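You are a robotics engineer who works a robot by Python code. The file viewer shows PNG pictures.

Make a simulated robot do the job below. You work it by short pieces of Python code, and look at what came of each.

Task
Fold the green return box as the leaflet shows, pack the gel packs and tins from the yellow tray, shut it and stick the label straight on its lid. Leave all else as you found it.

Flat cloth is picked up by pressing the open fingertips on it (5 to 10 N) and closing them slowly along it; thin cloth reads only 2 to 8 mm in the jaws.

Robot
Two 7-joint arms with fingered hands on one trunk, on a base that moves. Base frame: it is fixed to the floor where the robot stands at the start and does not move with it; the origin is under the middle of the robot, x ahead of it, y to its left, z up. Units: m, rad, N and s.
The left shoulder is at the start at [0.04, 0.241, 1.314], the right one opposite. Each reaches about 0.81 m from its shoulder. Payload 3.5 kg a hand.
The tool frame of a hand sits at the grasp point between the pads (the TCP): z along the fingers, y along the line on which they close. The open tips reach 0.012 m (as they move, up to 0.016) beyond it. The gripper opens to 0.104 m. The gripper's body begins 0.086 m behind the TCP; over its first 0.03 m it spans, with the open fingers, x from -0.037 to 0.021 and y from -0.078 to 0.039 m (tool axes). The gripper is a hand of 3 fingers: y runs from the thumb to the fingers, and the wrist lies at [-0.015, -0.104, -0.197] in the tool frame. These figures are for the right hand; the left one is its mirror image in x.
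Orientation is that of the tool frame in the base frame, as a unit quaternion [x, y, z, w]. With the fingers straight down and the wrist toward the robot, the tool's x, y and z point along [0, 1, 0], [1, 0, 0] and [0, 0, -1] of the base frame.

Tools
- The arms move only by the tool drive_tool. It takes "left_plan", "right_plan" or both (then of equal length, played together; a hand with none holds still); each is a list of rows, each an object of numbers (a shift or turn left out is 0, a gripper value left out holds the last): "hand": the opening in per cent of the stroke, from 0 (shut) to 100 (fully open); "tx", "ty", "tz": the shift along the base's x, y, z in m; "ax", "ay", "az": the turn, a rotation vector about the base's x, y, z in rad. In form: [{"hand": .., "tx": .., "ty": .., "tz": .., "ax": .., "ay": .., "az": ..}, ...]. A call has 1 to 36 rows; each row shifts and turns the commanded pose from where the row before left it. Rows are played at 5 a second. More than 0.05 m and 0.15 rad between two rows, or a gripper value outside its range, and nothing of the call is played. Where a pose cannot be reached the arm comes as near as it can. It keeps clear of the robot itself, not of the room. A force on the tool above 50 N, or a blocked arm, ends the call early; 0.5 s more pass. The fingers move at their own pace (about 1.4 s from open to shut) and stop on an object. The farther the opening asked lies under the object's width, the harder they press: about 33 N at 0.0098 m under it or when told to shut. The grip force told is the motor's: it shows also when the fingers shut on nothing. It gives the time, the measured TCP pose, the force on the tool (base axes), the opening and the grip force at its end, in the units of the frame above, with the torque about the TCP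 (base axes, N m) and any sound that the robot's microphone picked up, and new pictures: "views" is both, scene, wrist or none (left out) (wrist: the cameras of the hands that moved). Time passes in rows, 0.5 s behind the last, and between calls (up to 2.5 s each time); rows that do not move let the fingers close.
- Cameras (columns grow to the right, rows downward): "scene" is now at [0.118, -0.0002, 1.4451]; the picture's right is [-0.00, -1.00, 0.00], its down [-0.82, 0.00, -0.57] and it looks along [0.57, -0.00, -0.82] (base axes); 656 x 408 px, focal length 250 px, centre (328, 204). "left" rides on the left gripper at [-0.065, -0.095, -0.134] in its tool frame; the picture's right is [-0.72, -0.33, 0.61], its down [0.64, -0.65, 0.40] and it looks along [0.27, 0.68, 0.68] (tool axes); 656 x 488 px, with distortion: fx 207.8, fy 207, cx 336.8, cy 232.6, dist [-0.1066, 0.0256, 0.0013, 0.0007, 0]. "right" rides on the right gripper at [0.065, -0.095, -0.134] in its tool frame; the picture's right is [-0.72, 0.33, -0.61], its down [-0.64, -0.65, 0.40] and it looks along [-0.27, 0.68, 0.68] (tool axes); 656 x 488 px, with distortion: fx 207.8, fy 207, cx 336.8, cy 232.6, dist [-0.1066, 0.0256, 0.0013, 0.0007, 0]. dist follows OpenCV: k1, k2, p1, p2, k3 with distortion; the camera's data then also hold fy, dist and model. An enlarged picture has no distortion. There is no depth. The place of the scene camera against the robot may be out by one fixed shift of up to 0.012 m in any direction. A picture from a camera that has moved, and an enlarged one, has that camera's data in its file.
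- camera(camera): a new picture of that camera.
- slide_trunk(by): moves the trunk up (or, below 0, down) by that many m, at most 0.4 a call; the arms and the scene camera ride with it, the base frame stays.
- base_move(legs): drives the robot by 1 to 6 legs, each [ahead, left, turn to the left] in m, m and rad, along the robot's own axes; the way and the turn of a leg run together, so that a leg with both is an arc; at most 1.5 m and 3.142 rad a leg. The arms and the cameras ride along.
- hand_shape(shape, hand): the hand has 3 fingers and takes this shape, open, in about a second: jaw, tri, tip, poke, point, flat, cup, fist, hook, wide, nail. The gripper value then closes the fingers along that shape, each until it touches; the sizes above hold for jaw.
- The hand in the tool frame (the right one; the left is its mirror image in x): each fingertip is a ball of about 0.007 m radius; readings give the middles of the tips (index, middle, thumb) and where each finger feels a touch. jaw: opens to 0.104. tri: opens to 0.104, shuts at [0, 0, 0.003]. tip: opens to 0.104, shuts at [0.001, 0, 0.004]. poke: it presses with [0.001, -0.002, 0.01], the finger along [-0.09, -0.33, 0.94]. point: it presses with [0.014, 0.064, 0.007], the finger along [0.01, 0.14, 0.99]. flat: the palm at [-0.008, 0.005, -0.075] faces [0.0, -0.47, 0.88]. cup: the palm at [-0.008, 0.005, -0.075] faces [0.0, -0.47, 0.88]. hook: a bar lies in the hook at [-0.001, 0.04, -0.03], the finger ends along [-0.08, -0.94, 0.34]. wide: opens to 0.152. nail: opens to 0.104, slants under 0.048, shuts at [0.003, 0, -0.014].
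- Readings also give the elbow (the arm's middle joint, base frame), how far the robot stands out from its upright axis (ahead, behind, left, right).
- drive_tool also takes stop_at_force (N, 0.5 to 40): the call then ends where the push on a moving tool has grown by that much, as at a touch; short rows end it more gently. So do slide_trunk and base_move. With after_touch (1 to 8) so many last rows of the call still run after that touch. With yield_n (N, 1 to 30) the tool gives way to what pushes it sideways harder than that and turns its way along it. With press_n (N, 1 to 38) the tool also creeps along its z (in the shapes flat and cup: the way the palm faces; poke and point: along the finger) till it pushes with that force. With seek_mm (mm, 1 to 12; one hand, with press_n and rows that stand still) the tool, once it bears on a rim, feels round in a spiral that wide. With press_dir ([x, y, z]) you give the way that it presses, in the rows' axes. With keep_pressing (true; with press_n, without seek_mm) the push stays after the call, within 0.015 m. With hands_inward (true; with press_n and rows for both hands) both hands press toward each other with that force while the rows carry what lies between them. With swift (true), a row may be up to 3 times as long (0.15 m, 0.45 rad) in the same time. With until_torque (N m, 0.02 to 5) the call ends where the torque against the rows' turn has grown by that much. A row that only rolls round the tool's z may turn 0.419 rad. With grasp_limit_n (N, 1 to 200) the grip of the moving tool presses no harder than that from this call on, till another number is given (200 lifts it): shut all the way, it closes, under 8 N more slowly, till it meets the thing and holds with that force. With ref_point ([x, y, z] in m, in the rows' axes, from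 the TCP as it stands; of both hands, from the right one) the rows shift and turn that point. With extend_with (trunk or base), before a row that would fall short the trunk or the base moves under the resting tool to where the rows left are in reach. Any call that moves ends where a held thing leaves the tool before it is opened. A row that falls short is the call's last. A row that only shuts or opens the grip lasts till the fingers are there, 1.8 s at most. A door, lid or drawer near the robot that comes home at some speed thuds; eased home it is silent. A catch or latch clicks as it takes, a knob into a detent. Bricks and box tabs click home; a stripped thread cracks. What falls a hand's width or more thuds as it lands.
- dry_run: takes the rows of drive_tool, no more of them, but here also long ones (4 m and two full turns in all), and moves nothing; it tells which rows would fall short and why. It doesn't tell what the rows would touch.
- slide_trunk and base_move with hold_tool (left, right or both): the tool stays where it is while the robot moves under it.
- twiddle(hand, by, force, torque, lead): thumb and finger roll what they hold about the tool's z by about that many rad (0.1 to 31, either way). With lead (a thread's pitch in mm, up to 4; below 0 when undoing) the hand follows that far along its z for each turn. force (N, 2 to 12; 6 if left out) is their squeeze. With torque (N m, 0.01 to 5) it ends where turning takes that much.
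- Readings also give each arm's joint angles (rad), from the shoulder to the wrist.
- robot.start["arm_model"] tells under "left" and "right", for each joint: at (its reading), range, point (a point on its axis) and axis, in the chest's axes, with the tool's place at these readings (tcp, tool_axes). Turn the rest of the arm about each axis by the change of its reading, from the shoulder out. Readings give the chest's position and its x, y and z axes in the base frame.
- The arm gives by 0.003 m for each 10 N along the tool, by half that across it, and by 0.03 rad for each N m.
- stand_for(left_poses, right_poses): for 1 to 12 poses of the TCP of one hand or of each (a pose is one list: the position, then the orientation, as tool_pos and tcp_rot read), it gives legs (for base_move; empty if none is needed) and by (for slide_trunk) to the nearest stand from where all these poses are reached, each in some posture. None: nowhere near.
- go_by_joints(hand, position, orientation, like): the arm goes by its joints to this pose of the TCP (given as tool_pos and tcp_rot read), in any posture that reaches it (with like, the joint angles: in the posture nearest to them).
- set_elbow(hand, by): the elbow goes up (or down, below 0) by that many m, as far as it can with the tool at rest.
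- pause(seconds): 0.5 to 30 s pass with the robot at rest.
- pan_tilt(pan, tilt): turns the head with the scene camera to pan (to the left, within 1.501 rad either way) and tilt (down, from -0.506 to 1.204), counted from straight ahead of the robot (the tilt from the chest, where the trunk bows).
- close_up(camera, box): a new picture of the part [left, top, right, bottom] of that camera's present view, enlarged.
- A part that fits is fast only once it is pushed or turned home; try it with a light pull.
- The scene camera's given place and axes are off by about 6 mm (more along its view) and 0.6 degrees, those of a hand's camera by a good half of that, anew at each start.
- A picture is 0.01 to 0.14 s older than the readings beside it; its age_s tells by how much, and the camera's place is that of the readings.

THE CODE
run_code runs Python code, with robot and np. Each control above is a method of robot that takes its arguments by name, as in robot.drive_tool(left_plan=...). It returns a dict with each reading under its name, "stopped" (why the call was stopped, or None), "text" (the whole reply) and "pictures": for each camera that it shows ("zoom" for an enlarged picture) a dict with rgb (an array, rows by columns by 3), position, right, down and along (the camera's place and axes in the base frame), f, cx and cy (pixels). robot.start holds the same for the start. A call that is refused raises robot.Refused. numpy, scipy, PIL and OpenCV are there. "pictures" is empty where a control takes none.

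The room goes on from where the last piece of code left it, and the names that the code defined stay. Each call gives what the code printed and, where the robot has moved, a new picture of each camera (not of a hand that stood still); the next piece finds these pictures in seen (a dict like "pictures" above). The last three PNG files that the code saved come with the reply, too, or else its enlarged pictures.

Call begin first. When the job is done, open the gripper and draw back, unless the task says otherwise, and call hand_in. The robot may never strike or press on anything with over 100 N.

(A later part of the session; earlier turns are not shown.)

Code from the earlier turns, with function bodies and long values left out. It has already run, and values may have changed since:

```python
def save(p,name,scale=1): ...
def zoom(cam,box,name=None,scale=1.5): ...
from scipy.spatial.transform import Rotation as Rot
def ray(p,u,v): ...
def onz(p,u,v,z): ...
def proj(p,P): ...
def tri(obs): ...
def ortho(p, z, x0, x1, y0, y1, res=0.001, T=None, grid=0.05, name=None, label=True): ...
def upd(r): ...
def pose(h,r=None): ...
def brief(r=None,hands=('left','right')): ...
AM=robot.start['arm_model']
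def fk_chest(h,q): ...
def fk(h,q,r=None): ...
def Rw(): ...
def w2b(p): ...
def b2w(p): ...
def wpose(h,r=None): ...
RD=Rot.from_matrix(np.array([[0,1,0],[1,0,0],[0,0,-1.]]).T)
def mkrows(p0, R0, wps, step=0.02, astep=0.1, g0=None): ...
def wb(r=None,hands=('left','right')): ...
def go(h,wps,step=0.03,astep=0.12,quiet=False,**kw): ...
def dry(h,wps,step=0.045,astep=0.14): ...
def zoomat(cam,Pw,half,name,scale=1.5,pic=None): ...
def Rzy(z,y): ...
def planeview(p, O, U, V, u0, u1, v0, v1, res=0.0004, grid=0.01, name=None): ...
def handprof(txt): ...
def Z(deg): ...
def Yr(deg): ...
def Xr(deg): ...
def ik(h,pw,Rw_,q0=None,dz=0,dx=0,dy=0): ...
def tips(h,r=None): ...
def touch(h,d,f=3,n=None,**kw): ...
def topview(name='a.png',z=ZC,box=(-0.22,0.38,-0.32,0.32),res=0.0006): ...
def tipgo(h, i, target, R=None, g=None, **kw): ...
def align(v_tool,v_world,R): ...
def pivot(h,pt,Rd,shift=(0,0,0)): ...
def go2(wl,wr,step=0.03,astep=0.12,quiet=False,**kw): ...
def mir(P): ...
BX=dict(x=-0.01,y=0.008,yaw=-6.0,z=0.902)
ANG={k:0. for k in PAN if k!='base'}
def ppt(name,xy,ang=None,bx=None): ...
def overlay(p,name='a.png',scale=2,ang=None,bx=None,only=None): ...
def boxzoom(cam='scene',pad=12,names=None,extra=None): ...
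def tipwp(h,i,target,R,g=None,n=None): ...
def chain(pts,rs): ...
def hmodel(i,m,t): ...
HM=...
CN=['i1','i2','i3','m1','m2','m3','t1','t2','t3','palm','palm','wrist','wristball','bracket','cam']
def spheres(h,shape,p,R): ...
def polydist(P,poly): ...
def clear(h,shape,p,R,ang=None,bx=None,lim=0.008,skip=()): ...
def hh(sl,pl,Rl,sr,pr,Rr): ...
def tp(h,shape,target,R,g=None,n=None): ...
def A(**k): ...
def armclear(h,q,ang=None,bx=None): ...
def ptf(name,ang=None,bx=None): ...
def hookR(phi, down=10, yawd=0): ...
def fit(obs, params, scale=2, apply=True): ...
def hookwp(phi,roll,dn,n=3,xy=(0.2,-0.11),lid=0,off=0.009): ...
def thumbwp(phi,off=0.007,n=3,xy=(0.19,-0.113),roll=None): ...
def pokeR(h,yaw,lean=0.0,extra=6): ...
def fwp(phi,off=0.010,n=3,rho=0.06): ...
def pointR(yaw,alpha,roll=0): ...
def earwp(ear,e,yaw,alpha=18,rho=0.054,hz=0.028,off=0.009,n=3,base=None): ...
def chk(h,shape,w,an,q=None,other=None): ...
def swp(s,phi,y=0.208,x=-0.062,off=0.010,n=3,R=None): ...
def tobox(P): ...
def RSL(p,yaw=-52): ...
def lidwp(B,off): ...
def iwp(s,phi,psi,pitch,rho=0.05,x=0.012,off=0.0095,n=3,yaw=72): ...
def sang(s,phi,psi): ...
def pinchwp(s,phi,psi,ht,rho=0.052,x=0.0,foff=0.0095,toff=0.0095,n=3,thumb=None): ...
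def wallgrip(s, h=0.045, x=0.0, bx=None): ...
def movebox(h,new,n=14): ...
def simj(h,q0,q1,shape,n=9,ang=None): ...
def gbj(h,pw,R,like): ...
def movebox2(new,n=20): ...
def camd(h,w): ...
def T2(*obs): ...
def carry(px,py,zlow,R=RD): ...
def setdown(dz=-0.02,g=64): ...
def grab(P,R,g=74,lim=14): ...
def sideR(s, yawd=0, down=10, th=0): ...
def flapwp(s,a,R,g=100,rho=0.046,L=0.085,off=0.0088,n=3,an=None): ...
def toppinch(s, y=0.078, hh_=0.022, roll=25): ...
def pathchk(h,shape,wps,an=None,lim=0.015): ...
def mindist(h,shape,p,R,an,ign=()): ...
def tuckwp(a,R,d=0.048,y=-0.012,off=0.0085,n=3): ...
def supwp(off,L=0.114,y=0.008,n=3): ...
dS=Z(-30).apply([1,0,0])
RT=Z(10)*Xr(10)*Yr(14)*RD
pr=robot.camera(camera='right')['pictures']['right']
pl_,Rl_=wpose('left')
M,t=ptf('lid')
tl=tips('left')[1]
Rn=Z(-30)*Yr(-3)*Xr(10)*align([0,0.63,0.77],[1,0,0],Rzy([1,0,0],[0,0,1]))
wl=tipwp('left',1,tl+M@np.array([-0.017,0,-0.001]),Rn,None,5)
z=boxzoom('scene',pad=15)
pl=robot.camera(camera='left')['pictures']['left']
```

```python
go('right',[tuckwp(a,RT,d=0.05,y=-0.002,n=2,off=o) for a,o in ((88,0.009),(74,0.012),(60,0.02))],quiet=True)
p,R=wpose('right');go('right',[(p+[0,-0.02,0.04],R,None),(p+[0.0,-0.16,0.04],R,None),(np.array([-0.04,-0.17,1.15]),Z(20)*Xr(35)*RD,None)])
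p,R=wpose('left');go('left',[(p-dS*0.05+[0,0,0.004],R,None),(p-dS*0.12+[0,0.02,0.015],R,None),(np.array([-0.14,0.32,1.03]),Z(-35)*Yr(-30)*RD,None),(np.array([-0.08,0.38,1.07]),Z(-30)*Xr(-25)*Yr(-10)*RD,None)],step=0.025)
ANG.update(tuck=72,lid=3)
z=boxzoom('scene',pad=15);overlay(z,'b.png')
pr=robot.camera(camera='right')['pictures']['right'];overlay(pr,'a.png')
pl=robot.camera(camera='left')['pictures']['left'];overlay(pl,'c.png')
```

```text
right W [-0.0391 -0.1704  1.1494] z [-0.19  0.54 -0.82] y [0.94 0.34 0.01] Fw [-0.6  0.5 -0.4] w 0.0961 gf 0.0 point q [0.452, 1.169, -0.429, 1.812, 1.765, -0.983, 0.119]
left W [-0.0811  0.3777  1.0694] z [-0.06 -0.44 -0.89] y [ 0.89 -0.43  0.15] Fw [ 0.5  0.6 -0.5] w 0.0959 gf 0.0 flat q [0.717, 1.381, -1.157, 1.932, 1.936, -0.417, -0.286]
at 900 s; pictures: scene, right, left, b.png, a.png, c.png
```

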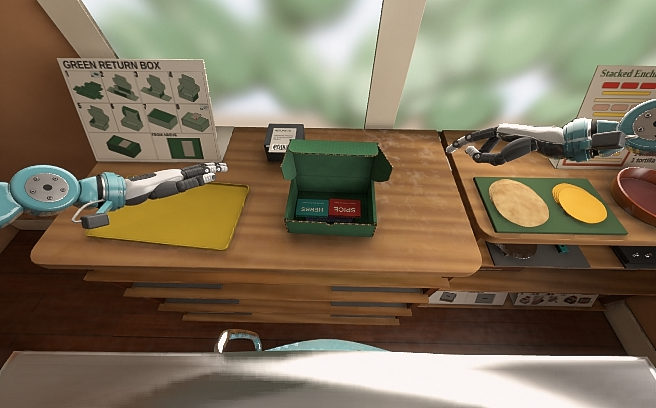

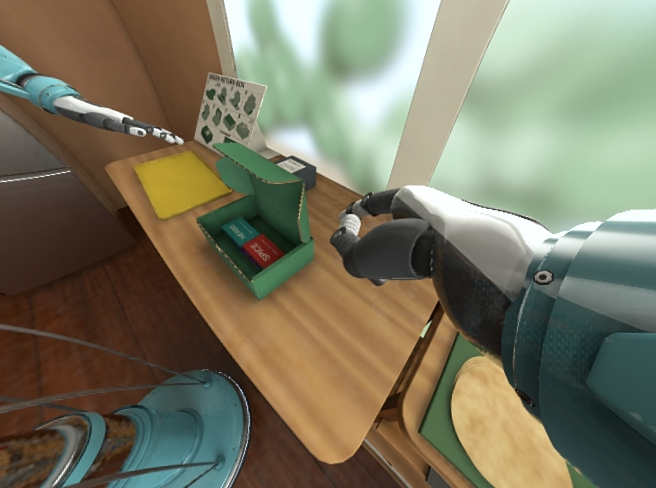

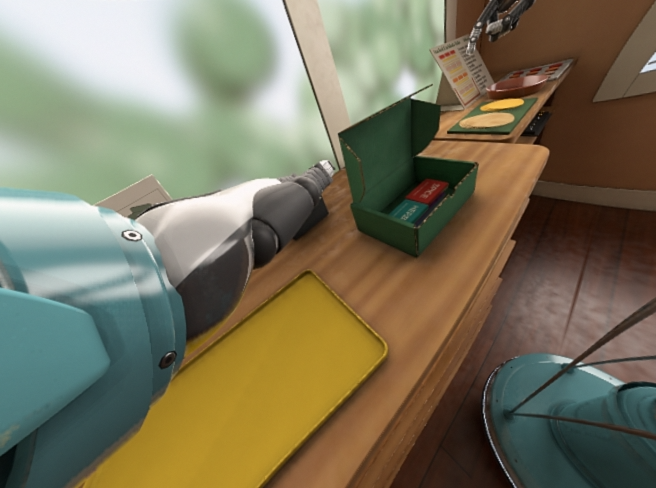

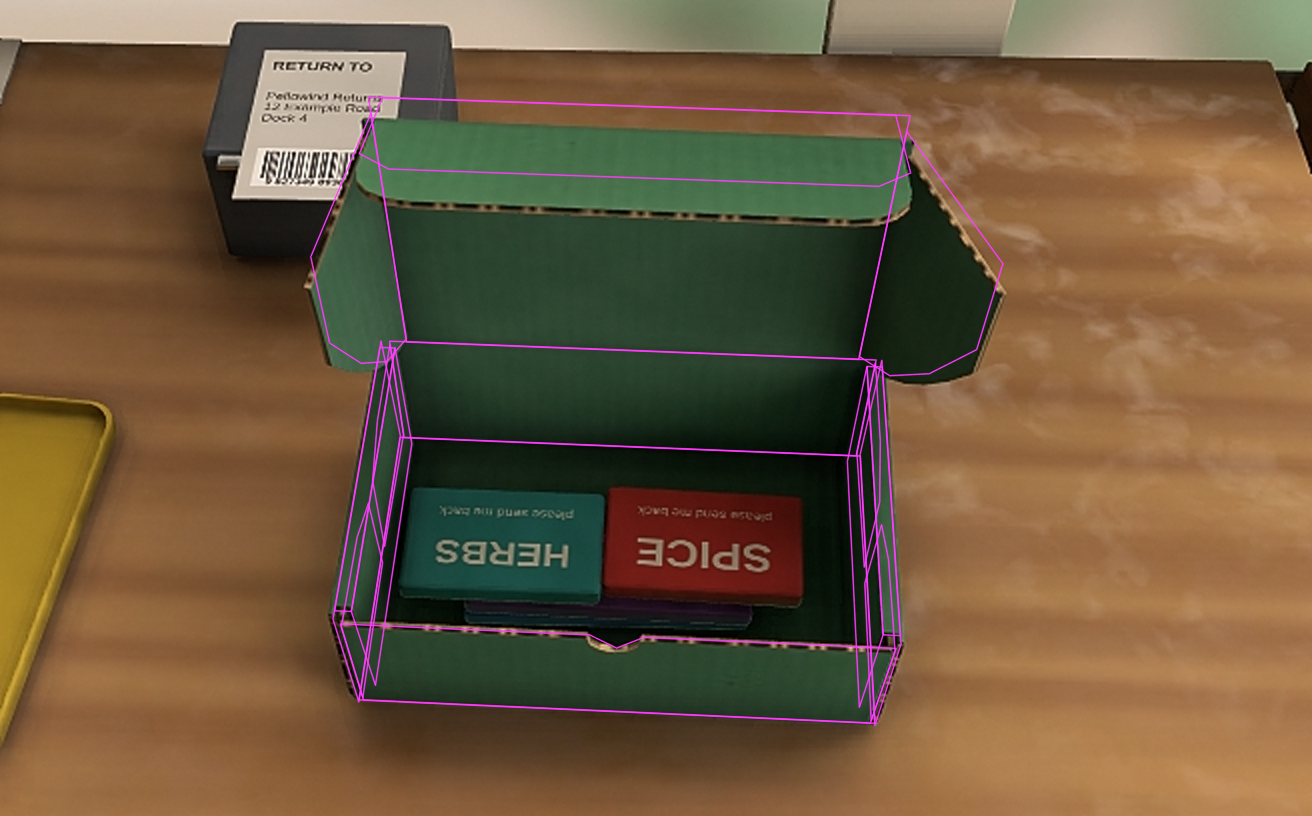

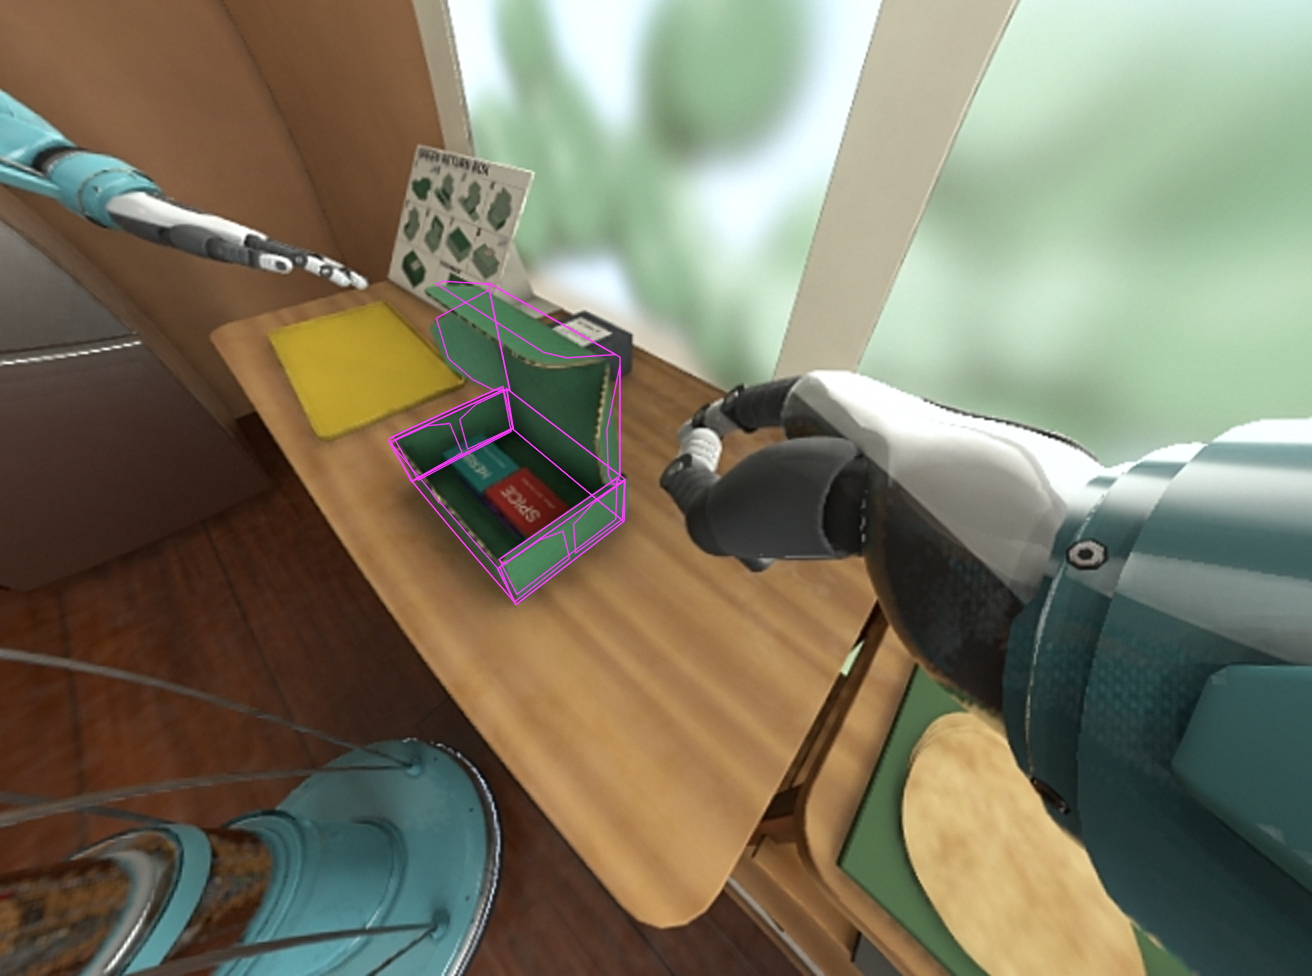

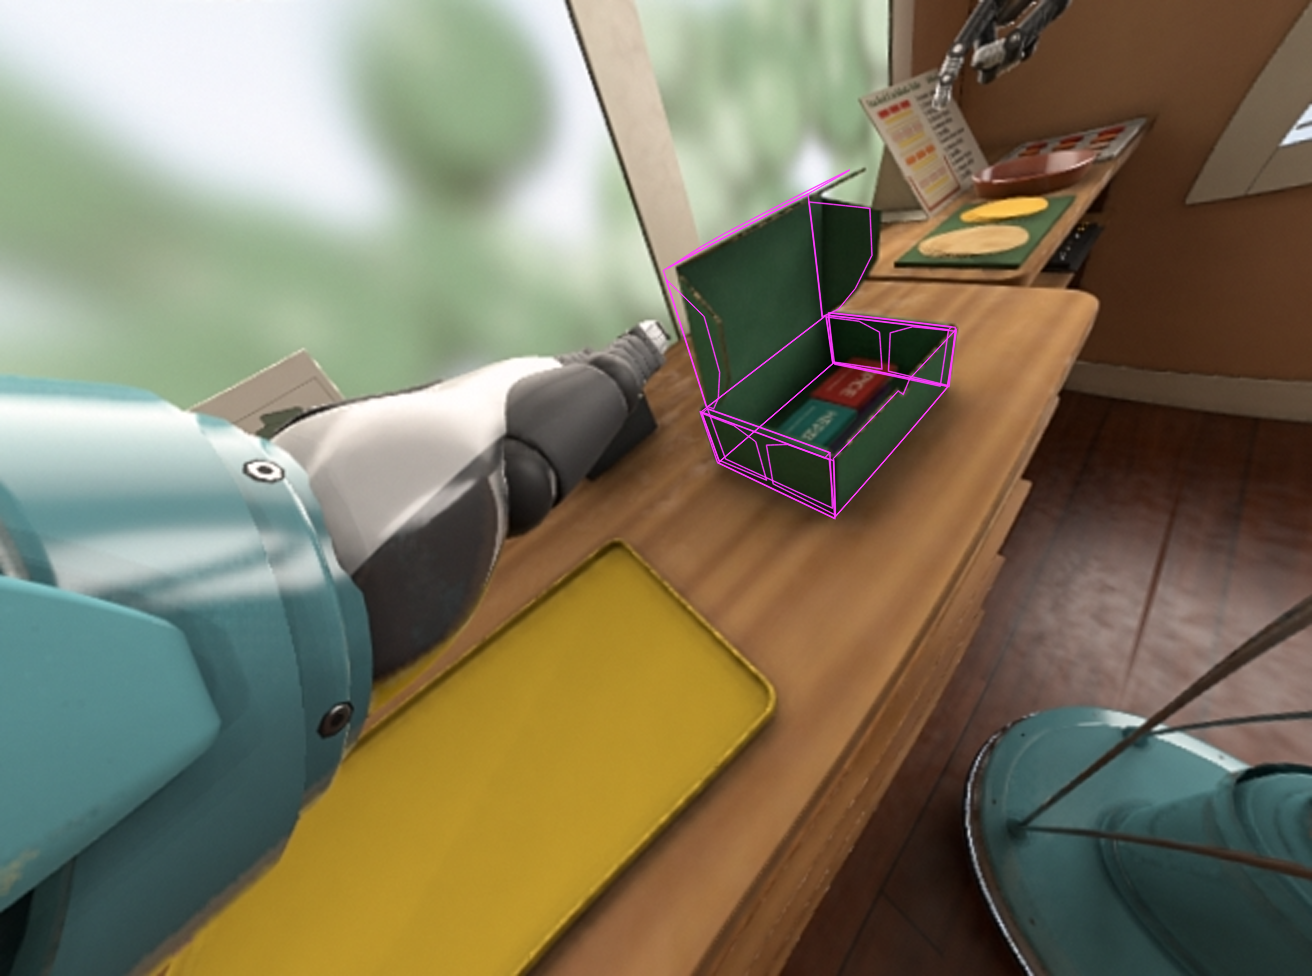

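```python
ANG['lid']=8
fit([(z,'base',(-0.074,-0.115),(875,723)),(z,'base',(-0.074,0.115),(358,700)),(z,'F',(-0.1455,-0.113),(898,649)),(z,'F',(-0.1455,0.113),(336,622)),(z,'dR',(0.258,-0.166),(1003,292)),(z,'dR',(0.208,-0.166),(976,372)),(z,'dL',(0.258,0.166),(307,287)),(z,'dL',(0.208,0.166),(329,363)),(z,'lid',(0.287,0.105),(364,119)),(z,'lid',(0.287,-0.105),(912,141)),(z,'tuck',(0.351,-0.087),(876,223)),(z,'tuck',(0.351,0.087),(388,203)),(pl,'lid',(0.287,0.105),(678,267)),(pl,'tuck',(0.351,-0.087),(865,169)),(pr,'lid',(0.287,-0.105),(609,361))],['x','y','yaw','F','B','lid','dL','dR','tuck'])
overlay(z,'b.png')
upd(robot.hand_shape(shape='jaw',hand='left'));upd(robot.hand_shape(shape='jaw',hand='right'))
gl=wallgrip(1,h=0.056,x=-0.04);gr=wallgrip(-1,h=0.056,x=-0.04)
WL=[(gl[0]+[-0.05,0.07,0.09],Z(-70)*RD,32),(gl[0]+[0,0,0.05],gl[1],32),(gl[0],gl[1],None,4)]
WR=[(gr[0]+[-0.05,-0.07,0.09],Z(70)*RD,32),(gr[0]+[0,0,0.05],gr[1],32),(gr[0],gr[1],None,4)]
pathchk('left',('jaw',32),WL,lim=0.007);pathchk('right',('jaw',32),WR,lim=0.007)
print(clear('left',('jaw',32),WL[1][0],WL[1][1],lim=0.03),clear('right',('jaw',32),WR[1][0],WR[1][1],lim=0.03))
```

```text
{'x': 0.0237, 'y': 0.0996, 'yaw': -2.5176, 'F': 87.9261, 'B': 90.1224, 'lid': 3.5628, 'dL': 73.0435, 'dR': 53.0335, 'tuck': 70.9939} res px [-1.  1.  1. -1. -2. -0.  4.  1.  0.  1.  0. -1.  1. -2. -1.  1.  0.  1.  1. -1.  4. -1. -4.  1. -5.  3. -1.  2. -2.  2.]
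1 [-0.061  0.284  1.048] [ 1.    0.96 -1.28  1.86  1.47 -0.87 -0.47] 0.0 (0.395, 1.19)  
1 [-0.011  0.214  1.008] [ 1.05  0.55 -1.29  1.34  1.68 -1.07 -1.06] 0.0 (0.444, 1.15)  
1 [-0.011  0.214  0.958] [ 0.98  0.49 -1.3   1.2   1.68 -1.01 -1.18] 0.0 (0.444, 1.1)  
1 [-0.071 -0.081  1.048] [ 0.59  0.89 -0.76  1.92  1.33 -1.12 -0.52] 0.0 (0.391, 1.19)  
1 [-0.021 -0.011  1.008] [ 0.78  0.55 -0.89  1.47  1.39 -1.23 -0.93] 0.0 (0.427, 1.15)  
1 [-0.021 -0.011  0.958] [ 0.73  0.5  -0.91  1.34  1.37 -1.15 -1.05] 0.0 (0.427, 1.1)  
tuck/palm:30 SL/t3:29 spL/i3:26 spL/m3:26 spL/t3:28 IL/i3:27 IL/m3:27 dL/palm:29 tuck/palm:30 SR/t3:29 spR/i3:26 spR/m3:26 spR/t3:28 IR/i3:27 IR/m3:27
at 902 s; pictures: scene, right, b.png
```

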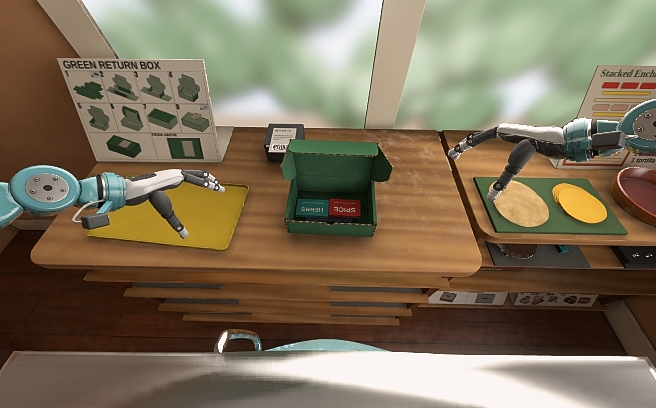

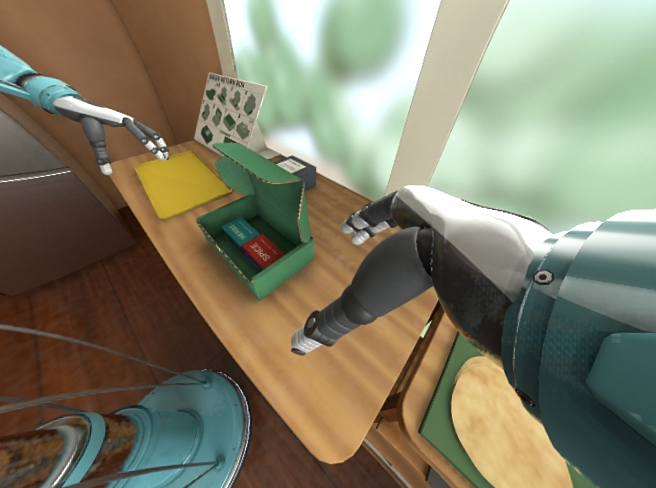

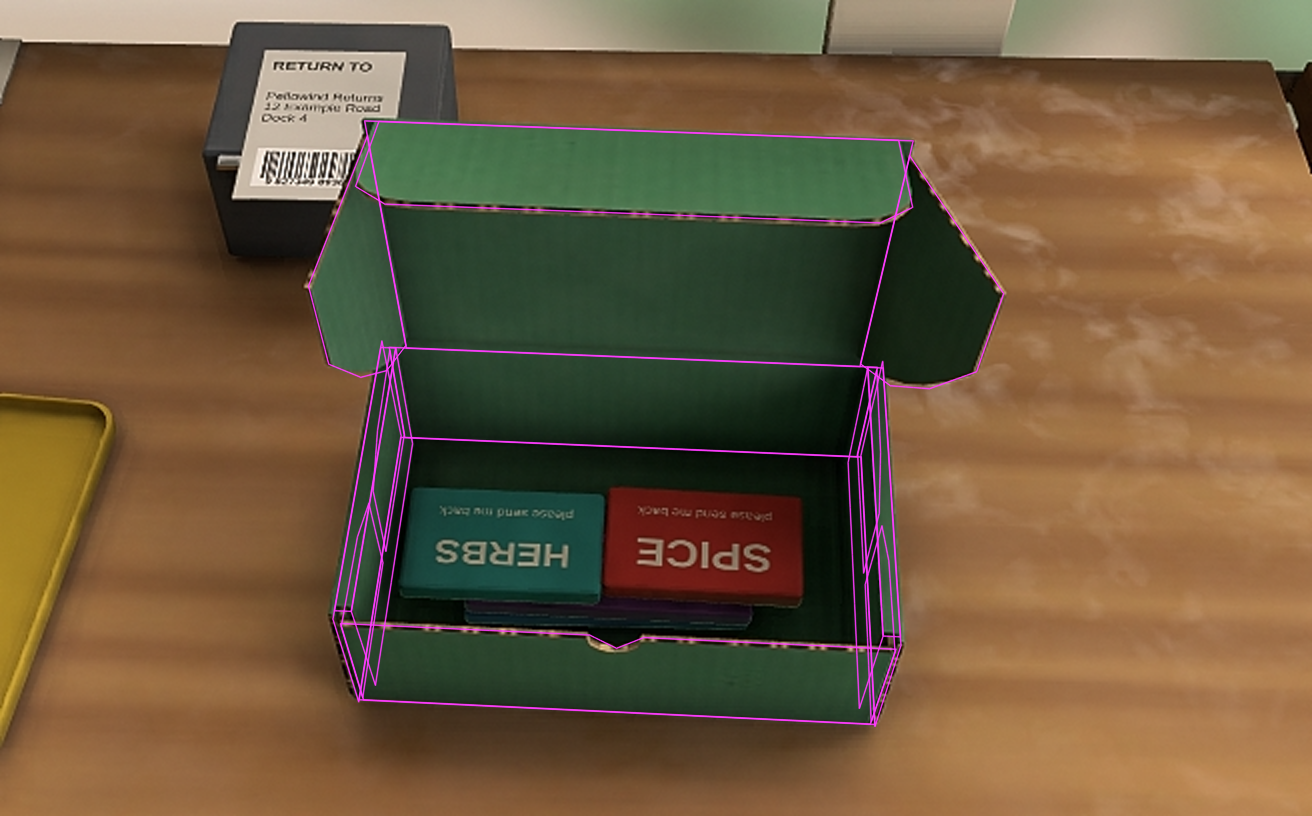

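```python
def cornerwp(s,th,a=92,L=0.10,rho=0.044,yf=0.088,foff=0.0085,toff=0.0085,tilt=8,B=None,n=3,dy=0,g=None):
    n_='dL' if s==1 else 'dR';an=A(lid=th,**{n_:a})
    if B is not None: an['B']=B
    F=ppt('lid',[0.143+L,s*yf,-foff],an);T=ppt(n_,[0.143+L,s*(0.105+rho),-toff],an)
    y=F-T;D=np.linalg.norm(y);y/=D
    M,_=ptf('lid',an)
    R=Rzy(-s*M[:,1]-np.tan(np.radians(tilt))*M[:,0],y)
    gg=float(np.clip((D-0.0145)/0.104*100,0,100))
    return ((F+T)/2-R.apply([0,0,0.0035])+s*dy*M[:,1],R,gg if g is None else g,n)
bx0=dict(BX)
for x in (-0.035,-0.015):
  BX.update(x=x,y=0.10,yaw=0);print('box x',x)
  for s,h,q in ((1,'left',np.array([0.35,0.77,-0.6,1.34,2.5,-0.67,-0.36])),):
    for th in (3,20,40,55):
        w=cornerwp(s,th);print(th,round(w[2]),end=' ');q=chk(h,('jaw',w[2]),w,A(lid=th,dL=92,dR=92),q)
BX.update(bx0)
print(np.array(AM['left']['range']))
```

```text
box x -0.035
3 42 [0.016 0.203 1.07 ] [ 0.35  0.56 -0.63  1.4   2.45 -0.53 -0.47] ikerr 0.0 0.0 | lid/i3:0 lid/m3:1 dL/i3:4 dL/m3:4 dL/t3:-5  | 
20 42 [-0.013  0.203  1.059] [ 0.21  0.42 -0.42  1.32  2.5  -0.76 -0.91] ikerr 0.0 0.0 | lid/i3:0 lid/m3:1 dL/i3:4 dL/m3:4 dL/t3:-5  | 
40 42 [-0.04   0.203  1.036] [ 0.2   0.28 -0.3   1.08  2.55 -1.13 -1.37] ikerr 0.0 0.0 | lid/i3:0 lid/m3:1 dL/i3:4 dL/m3:4 dL/t3:-5  | 
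55 42 [-0.054  0.203  1.014] [ 0.32  0.2  -0.28  0.71  2.55 -1.47 -1.71] ikerr 0.0 0.0 | lid/i3:0 lid/m3:1 SL/t2:4 SL/t3:5 spL/t2:3 spL/t3:3 IL/t3:6 dL/i3:4 dL/m3:4 dL/t3:-5 table/wristball:-20  | 
box x -0.015
3 42 [0.036 0.203 1.07 ] [ 0.41  0.52 -0.64  1.3   2.45 -0.57 -0.47] ikerr 0.0 0.0 | lid/i3:0 lid/m3:1 dL/i3:4 dL/m3:4 dL/t3:-5  | 
20 42 [0.007 0.203 1.059] [ 0.28  0.39 -0.43  1.23  2.5  -0.79 -0.91] ikerr 0.0 0.0 | lid/i3:0 lid/m3:1 dL/i3:4 dL/m3:4 dL/t3:-5  | 
40 42 [-0.02   0.203  1.036] [ 0.28  0.26 -0.32  0.97  2.55 -1.15 -1.38] ikerr 0.0 0.0 | lid/i3:0 lid/m3:1 dL/i3:4 dL/m3:4 dL/t3:-5  | 
55 42 [-0.034  0.203  1.014] [ 0.45  0.17 -0.3   0.51  2.56 -1.54 -1.74] ikerr 0.0 0.0 | lid/i3:0 lid/m3:1 SL/t2:4 SL/t3:5 spL/t2:3 spL/t3:3 IL/t3:6 dL/i3:4 dL/m3:4 dL/t3:-5 table/wristball:-20  | 
[[-1.1519  2.9671]
 [-0.4014  2.5656]
 [-2.5656  2.5656]
 [ 0.0349  2.5133]
 [-2.8623  2.8623]
 [-2.0071  2.0071]
 [-3.002   3.002 ]]
at 902 s; pictures: none, as the robot has not moved
```

```python
BX.update(x=-0.025,y=0.10,yaw=0)
for th in (3,55):
    w=cornerwp(1,th);print(w[1].as_matrix().round(2), (w[0]+w[1].apply([0.015,-0.104,-0.197])).round(3))
    an=A(lid=th,dL=92);print(ppt('lid',[0.243,0.088,-0.0085],an),ppt('dL',[0.243,0.149,-0.0085],an))
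BX.update(bx0)
for k in ('jaw0','jaw50','jaw100'):
    print(k);[print('  ',n,a,b,r) for n,(a,b,r) in zip(CN[:9],HM[k][:9])]
```

```text
[[ 0.12  0.99  0.01]
 [ 0.14 -0.01 -0.99]
 [-0.98  0.12 -0.14]] [-0.078  0.402  1.071]
[0.0519 0.188  1.0713] [-0.0008  0.212   1.0684]
[[ 0.85  0.52  0.11]
 [ 0.14 -0.01 -0.99]
 [-0.51  0.85 -0.08]] [-0.108  0.402  0.933]
[-0.0283  0.188   1.0352] [-0.0585  0.212   0.9919]
jaw0
   i1 [ 0.009  0.033 -0.085] [ 0.007  0.02  -0.037] 0.008
   i2 [ 0.007  0.02  -0.037] [ 0.006  0.011 -0.013] 0.0075
   i3 [ 0.006  0.011 -0.013] [0.006 0.001 0.004] 0.007
   m1 [-0.011  0.033 -0.085] [-0.011  0.034 -0.031] 0.008
   m2 [-0.011  0.034 -0.031] [-0.011  0.018 -0.007] 0.0075
   m3 [-0.011  0.018 -0.007] [-0.011  0.001  0.004] 0.007
   t1 [ 0.006 -0.025 -0.092] [ 0.002 -0.025 -0.052] 0.013
   t2 [ 0.002 -0.025 -0.052] [ 0.    -0.009 -0.02 ] 0.0085
   t3 [ 0.    -0.009 -0.02 ] [-0.002 -0.001  0.   ] 0.0075
jaw50
   i1 [ 0.009  0.033 -0.085] [ 0.007  0.047 -0.038] 0.008
   i2 [ 0.007  0.047 -0.038] [ 0.006  0.044 -0.012] 0.0075
   i3 [ 0.006  0.044 -0.012] [0.006 0.033 0.004] 0.007
   m1 [-0.011  0.033 -0.085] [-0.011  0.056 -0.037] 0.008
   m2 [-0.011  0.056 -0.037] [-0.011  0.048 -0.009] 0.0075
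   m3 [-0.011  0.048 -0.009] [-0.011  0.033  0.004] 0.007
   t1 [ 0.006 -0.025 -0.092] [ 0.002 -0.044 -0.053] 0.013
   t2 [ 0.002 -0.044 -0.053] [ 0.001 -0.041 -0.019] 0.0085
   t3 [ 0.001 -0.041 -0.019] [ 0.    -0.034  0.003] 0.0075
jaw100
   i1 [ 0.009  0.033 -0.085] [ 0.007  0.051 -0.04 ] 0.008
   i2 [ 0.007  0.051 -0.04 ] [ 0.006  0.062 -0.016] 0.0075
   i3 [ 0.006  0.062 -0.016] [0.006 0.059 0.003] 0.007
   m1 [-0.011  0.033 -0.085] [-0.011  0.066 -0.045] 0.008
   m2 [-0.011  0.066 -0.045] [-0.011  0.068 -0.016] 0.0075
   m3 [-0.011  0.068 -0.016] [-0.011  0.059  0.004] 0.007
   t1 [ 0.006 -0.025 -0.092] [ 0.002 -0.038 -0.053] 0.013
   t2 [ 0.002 -0.038 -0.053] [ 0.001 -0.05  -0.019] 0.0085
   t3 [ 0.001 -0.05  -0.019] [ 0.    -0.059  0.002] 0.0075
at 902 s; pictures: none, as the robot has not moved
```

```python
def cornerwp(s,th,a=92,L=0.10,rho=0.044,yf=0.088,foff=0.0085,toff=0.0085,tilt=8,B=None,n=3,dy=0,g=None):
    n_='dL' if s==1 else 'dR';an=A(lid=th,**{n_:a})
    if B is not None: an['B']=B
    F=ppt('lid',[0.143+L,s*yf,-foff],an);T=ppt(n_,[0.143+L,s*(0.105+rho),-toff],an)
    y=F-T;D=np.linalg.norm(y);y/=D
    M,_=ptf('lid',an)
    zz=-s*M[:,1]-np.tan(np.radians(tilt))*M[:,0];zz=zz-y*(zz@y)
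    R=Rzy(zz,y)
    gg=float(np.clip((D-0.0145)/0.104*100,0,100))
    return ((F+T)/2-R.apply([0,0,0.0035])+s*dy*M[:,1],R,gg if g is None else g,n)
for x in (-0.04,-0.02):
  BX.update(x=x,y=0.10,yaw=0);print('box x',x)
  for s,h,q in ((1,'left',np.array([0.35,0.77,-0.6,1.34,2.5,-0.67,-0.36])),):
    for th in (3,20,40,55):
        w=cornerwp(s,th,yf=0.092,tilt=12);print(th,round(w[2]),(w[0]+w[1].apply([0.015,-0.104,-0.197])).round(2),end=' ');q=chk(h,('jaw',w[2]),w,A(lid=th,dL=92,dR=92),q)
BX.update(bx0)
```

```text
box x -0.04
3 40 [-0.02  0.42  1.1 ] [0.012 0.205 1.071] [ 0.64  0.56 -0.8   1.12  2.36 -0.93 -0.35] ikerr 0.0 0.0 | lid/i3:-2 lid/m3:-1 dL/m3:6 dL/t3:0  | 
20 40 [-0.05  0.42  1.08] [-0.016  0.205  1.06 ] [ 0.47  0.56 -0.67  1.23  2.37 -0.91 -0.69] ikerr 0.0 0.0 | lid/i3:-2 lid/m3:-1 dL/m3:6 dL/t3:0  | 
40 40 [-0.08  0.42  1.04] [-0.044  0.205  1.037] [ 0.33  0.49 -0.52  1.23  2.39 -1.01 -1.14] ikerr 0.0 0.0 | lid/i3:-2 lid/m3:-1 dL/m3:6 dL/t3:0  | 
55 40 [-0.1   0.42  1.01] [-0.058  0.205  1.015] [ 0.28  0.42 -0.45  1.13  2.4  -1.15 -1.49] ikerr 0.0 0.0 | lid/i3:-2 lid/m3:-1 dL/m3:6 dL/t3:0  | 
box x -0.02
3 40 [0.   0.42 1.1 ] [0.032 0.205 1.071] [ 0.7   0.5  -0.8   0.98  2.36 -0.99 -0.38] ikerr 0.0 0.0 | lid/i3:-2 lid/m3:-1 dL/m3:6 dL/t3:0  | 
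20 40 [-0.03  0.42  1.08] [0.004 0.205 1.06 ] [ 0.54  0.51 -0.68  1.12  2.37 -0.96 -0.71] ikerr 0.0 0.0 | lid/i3:-2 lid/m3:-1 dL/m3:6 dL/t3:0  | 
40 40 [-0.06  0.42  1.04] [-0.024  0.205  1.037] [ 0.4   0.46 -0.54  1.12  2.39 -1.04 -1.15] ikerr 0.0 0.0 | lid/i3:-2 lid/m3:-1 dL/m3:6 dL/t3:0  | 
55 40 [-0.08  0.42  1.01] [-0.038  0.205  1.015] [ 0.36  0.39 -0.47  1.02  2.41 -1.18 -1.5 ] ikerr 0.0 0.0 | lid/i3:-2 lid/m3:-1 dL/m3:6 dL/t3:0  |
at 902 s; pictures: none, as the robot has not moved
```

```python
go2(WL[:2]+[(None,None,None,1)]+WL[2:],WR[:2]+[(None,None,None,1)]+WR[2:],step=0.025,quiet=True)
go('left',[(None,None,5,8)],yield_n=3,quiet=True)
go('right',[(None,None,5,8)],yield_n=3,quiet=True)
movebox2((-0.03,0.10,0),n=16)
go2([(None,None,32,4)],[(None,None,32,4)],quiet=True)
pl,Rl=wpose('left');pr,Rr=wpose('right')
wl=cornerwp(1,3,yf=0.09,tilt=12,foff=0.02,dy=0.09,g=50);wr=cornerwp(-1,3,yf=0.09,tilt=12,foff=0.02,dy=0.09,g=50)
def slerp(R0,R1,t): return Rot.from_rotvec((R1*R0.inv()).as_rotvec()*t)*R0
WL=[(pl+[0,0,0.05],Rl,None),(pl+[-0.01,0.08,0.09],slerp(Rl,wl[1],0.2),50),(wl[0]+[-0.03,0.01,0],slerp(Rl,wl[1],0.6),50),wl[:3]]
WR=[(pr+[0,0,0.05],Rr,None),(pr+[-0.01,-0.08,0.09],slerp(Rr,wr[1],0.2),50),(wr[0]+[-0.03,-0.01,0],slerp(Rr,wr[1],0.6),50),wr[:3]]
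pathchk('left',('jaw',50),WL[1:]);pathchk('right',('jaw',50),WR[1:])
dry('left',WL);dry('right',WR);
```

```text
left W [-0.0707  0.2137  0.9582] z [-0.   -0.01 -1.  ] y [ 0.   -1.    0.01] Fw [ 2.7 -2.6  2.3] w 0.0094 gf 14.7 jaw q [0.911, 0.658, -1.349, 1.543, 1.564, -0.887, -0.932]
right W [-0.0708 -0.012   0.9609] z [-0. -0. -1.] y [ 0.01  1.   -0.  ] Fw [-0.7  2.   0.2] w 0.0081 gf 9.5 jaw q [0.62, 0.6, -0.901, 1.583, 1.335, -1.152, -0.956]
  > left_mean force: [2.03, -1.16, 1.96]
  > left_touch: [[-0.006, 0.0059, 0.003], [0.0109, 0.0047, 0.0026], [0.0001, -0.0039, 0.0017]]
  > right_mean force: [-0.65, 1.43, 0.33]
  > right_touch: [[0.0063, 0.0057, 0.0038], [-0.0104, 0.0058, 0.0032], [0.0003, -0.0041, 0.0026]]
0.25 [-0.072  0.235  0.98 ] [ 0.91  0.73 -1.3   1.57  1.67 -0.92 -0.94] 0.0 (0.403, 1.12) eFL/i3:7 eFL/m3:6 SL/i3:8 SL/m3:7 spL/i3:1 spL/m3:0 IL/i3:0 IL/m3:-1 
1 [-0.079  0.295  1.047] [ 0.91  0.93 -1.17  1.62  1.97 -1.05 -0.94] 0.0 (0.446, 1.18)  
1 [-0.003  0.304  1.071] [ 0.92  0.71 -1.04  0.98  2.35 -1.25 -0.84] 0.0 (0.53, 1.19)  
1 [0.027 0.294 1.071] [ 0.76  0.66 -0.95  0.87  2.62 -1.11 -0.52] 0.0 (0.547, 1.17)  
0.25 [-0.073 -0.032  0.983] [ 0.62  0.66 -0.84  1.61  1.43 -1.19 -0.93] 0.0 (0.404, 1.13) eFR/i3:11 eFR/m3:10 SR/i3:11 SR/m3:9 spR/i3:4 spR/m3:2 IR/i3:3 IR/m3:2 
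1 [-0.081 -0.092  1.051] [ 0.6   0.84 -0.68  1.65  1.73 -1.29 -0.86] 0.0 (0.448, 1.19)  
0.25 [-0.061 -0.095  1.056] [ 0.63  0.79 -0.65  1.49  1.82 -1.32 -0.84] 0.0 (0.471, 1.19) dR/m1:15 dR/m2:13 
0.5 [-0.042 -0.098  1.061] [ 0.66  0.74 -0.63  1.32  1.89 -1.36 -0.81] 0.0 (0.493, 1.19) dR/m2:13 dR/m3:14 
1 [-0.003 -0.104  1.071] [ 0.74  0.64 -0.59  0.99  2.   -1.41 -0.73] 0.0 (0.534, 1.19)  
1 [ 0.027 -0.094  1.071] [ 0.61  0.57 -0.48  0.88  2.21 -1.25 -0.38] 0.0 (0.552, 1.17)  
every row is in reach
left fingertips at the last pose, as now bent (base frame): [[0.454, 0.205, 1.078], [0.454, 0.21, 1.062], [0.407, 0.204, 1.07]]
every row is in reach
right fingertips at the last pose, as now bent (base frame): [[0.597, -0.129, 1.076], [0.6, -0.132, 1.06], [0.563, -0.163, 1.068]]
at 917 s; pictures: scene, right, left
```

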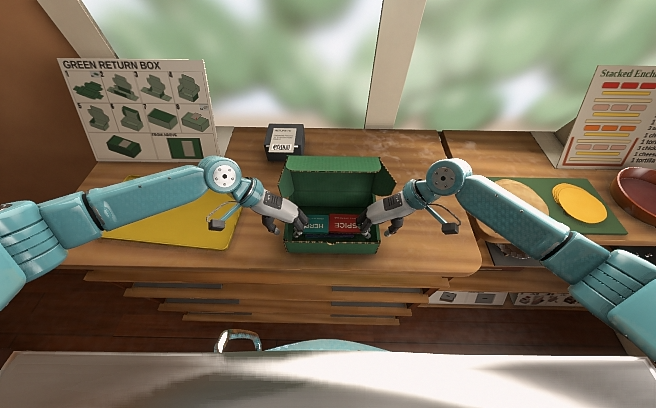

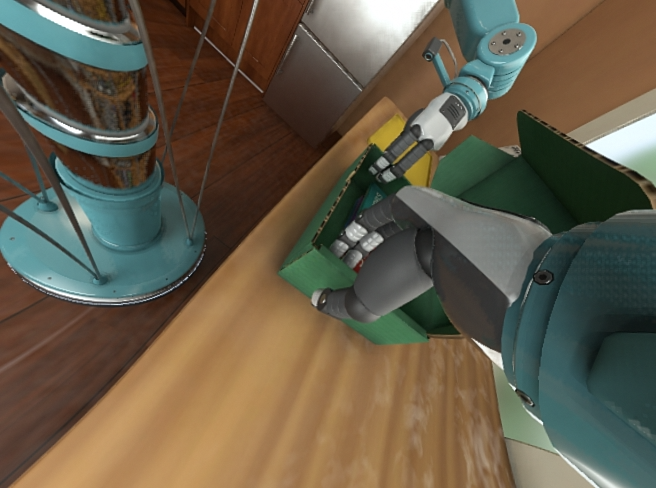

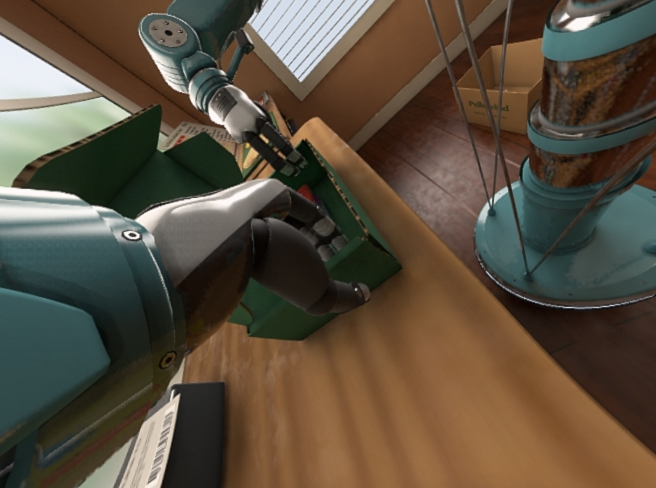

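```python
WR[1]=(WR[1][0]+[0,-0.015,0],)+WR[1][1:];WR[2]=(WR[2][0]+[0,-0.01,0],)+WR[2][1:]
go2(WL+[(None,None,None,2)],WR+[(None,None,None,2)],step=0.025)
z=boxzoom('scene',pad=15);overlay(z,'b.png')
pr=robot.camera(camera='right')['pictures']['right'];overlay(pr,'a.png')
pl=robot.camera(camera='left')['pictures']['left'];overlay(pl,'c.png')
```

```text
left W [0.0257 0.2923 1.0716] z [-0.31 -0.92 -0.23] y [ 0.94 -0.33  0.05] Fw [ 0.5 -0.2 -0.1] w 0.0512 gf 0.0 jaw q [0.712, 0.621, -0.801, 0.874, 2.482, -1.145, -0.466]
right W [ 0.0255 -0.0961  1.0718] z [-0.3   0.92 -0.24] y [0.94 0.32 0.06] Fw [ 0.  -0.2  0.5] w 0.0509 gf 0.2 jaw q [0.602, 0.56, -0.45, 0.878, 2.196, -1.257, -0.386]
  > left_mean force: [0.42, 0.0, 0.08]
  > right_mean force: [-0.02, -0.15, 0.12]
at 922 s; pictures: scene, right, left, b.png, a.png, c.png
```

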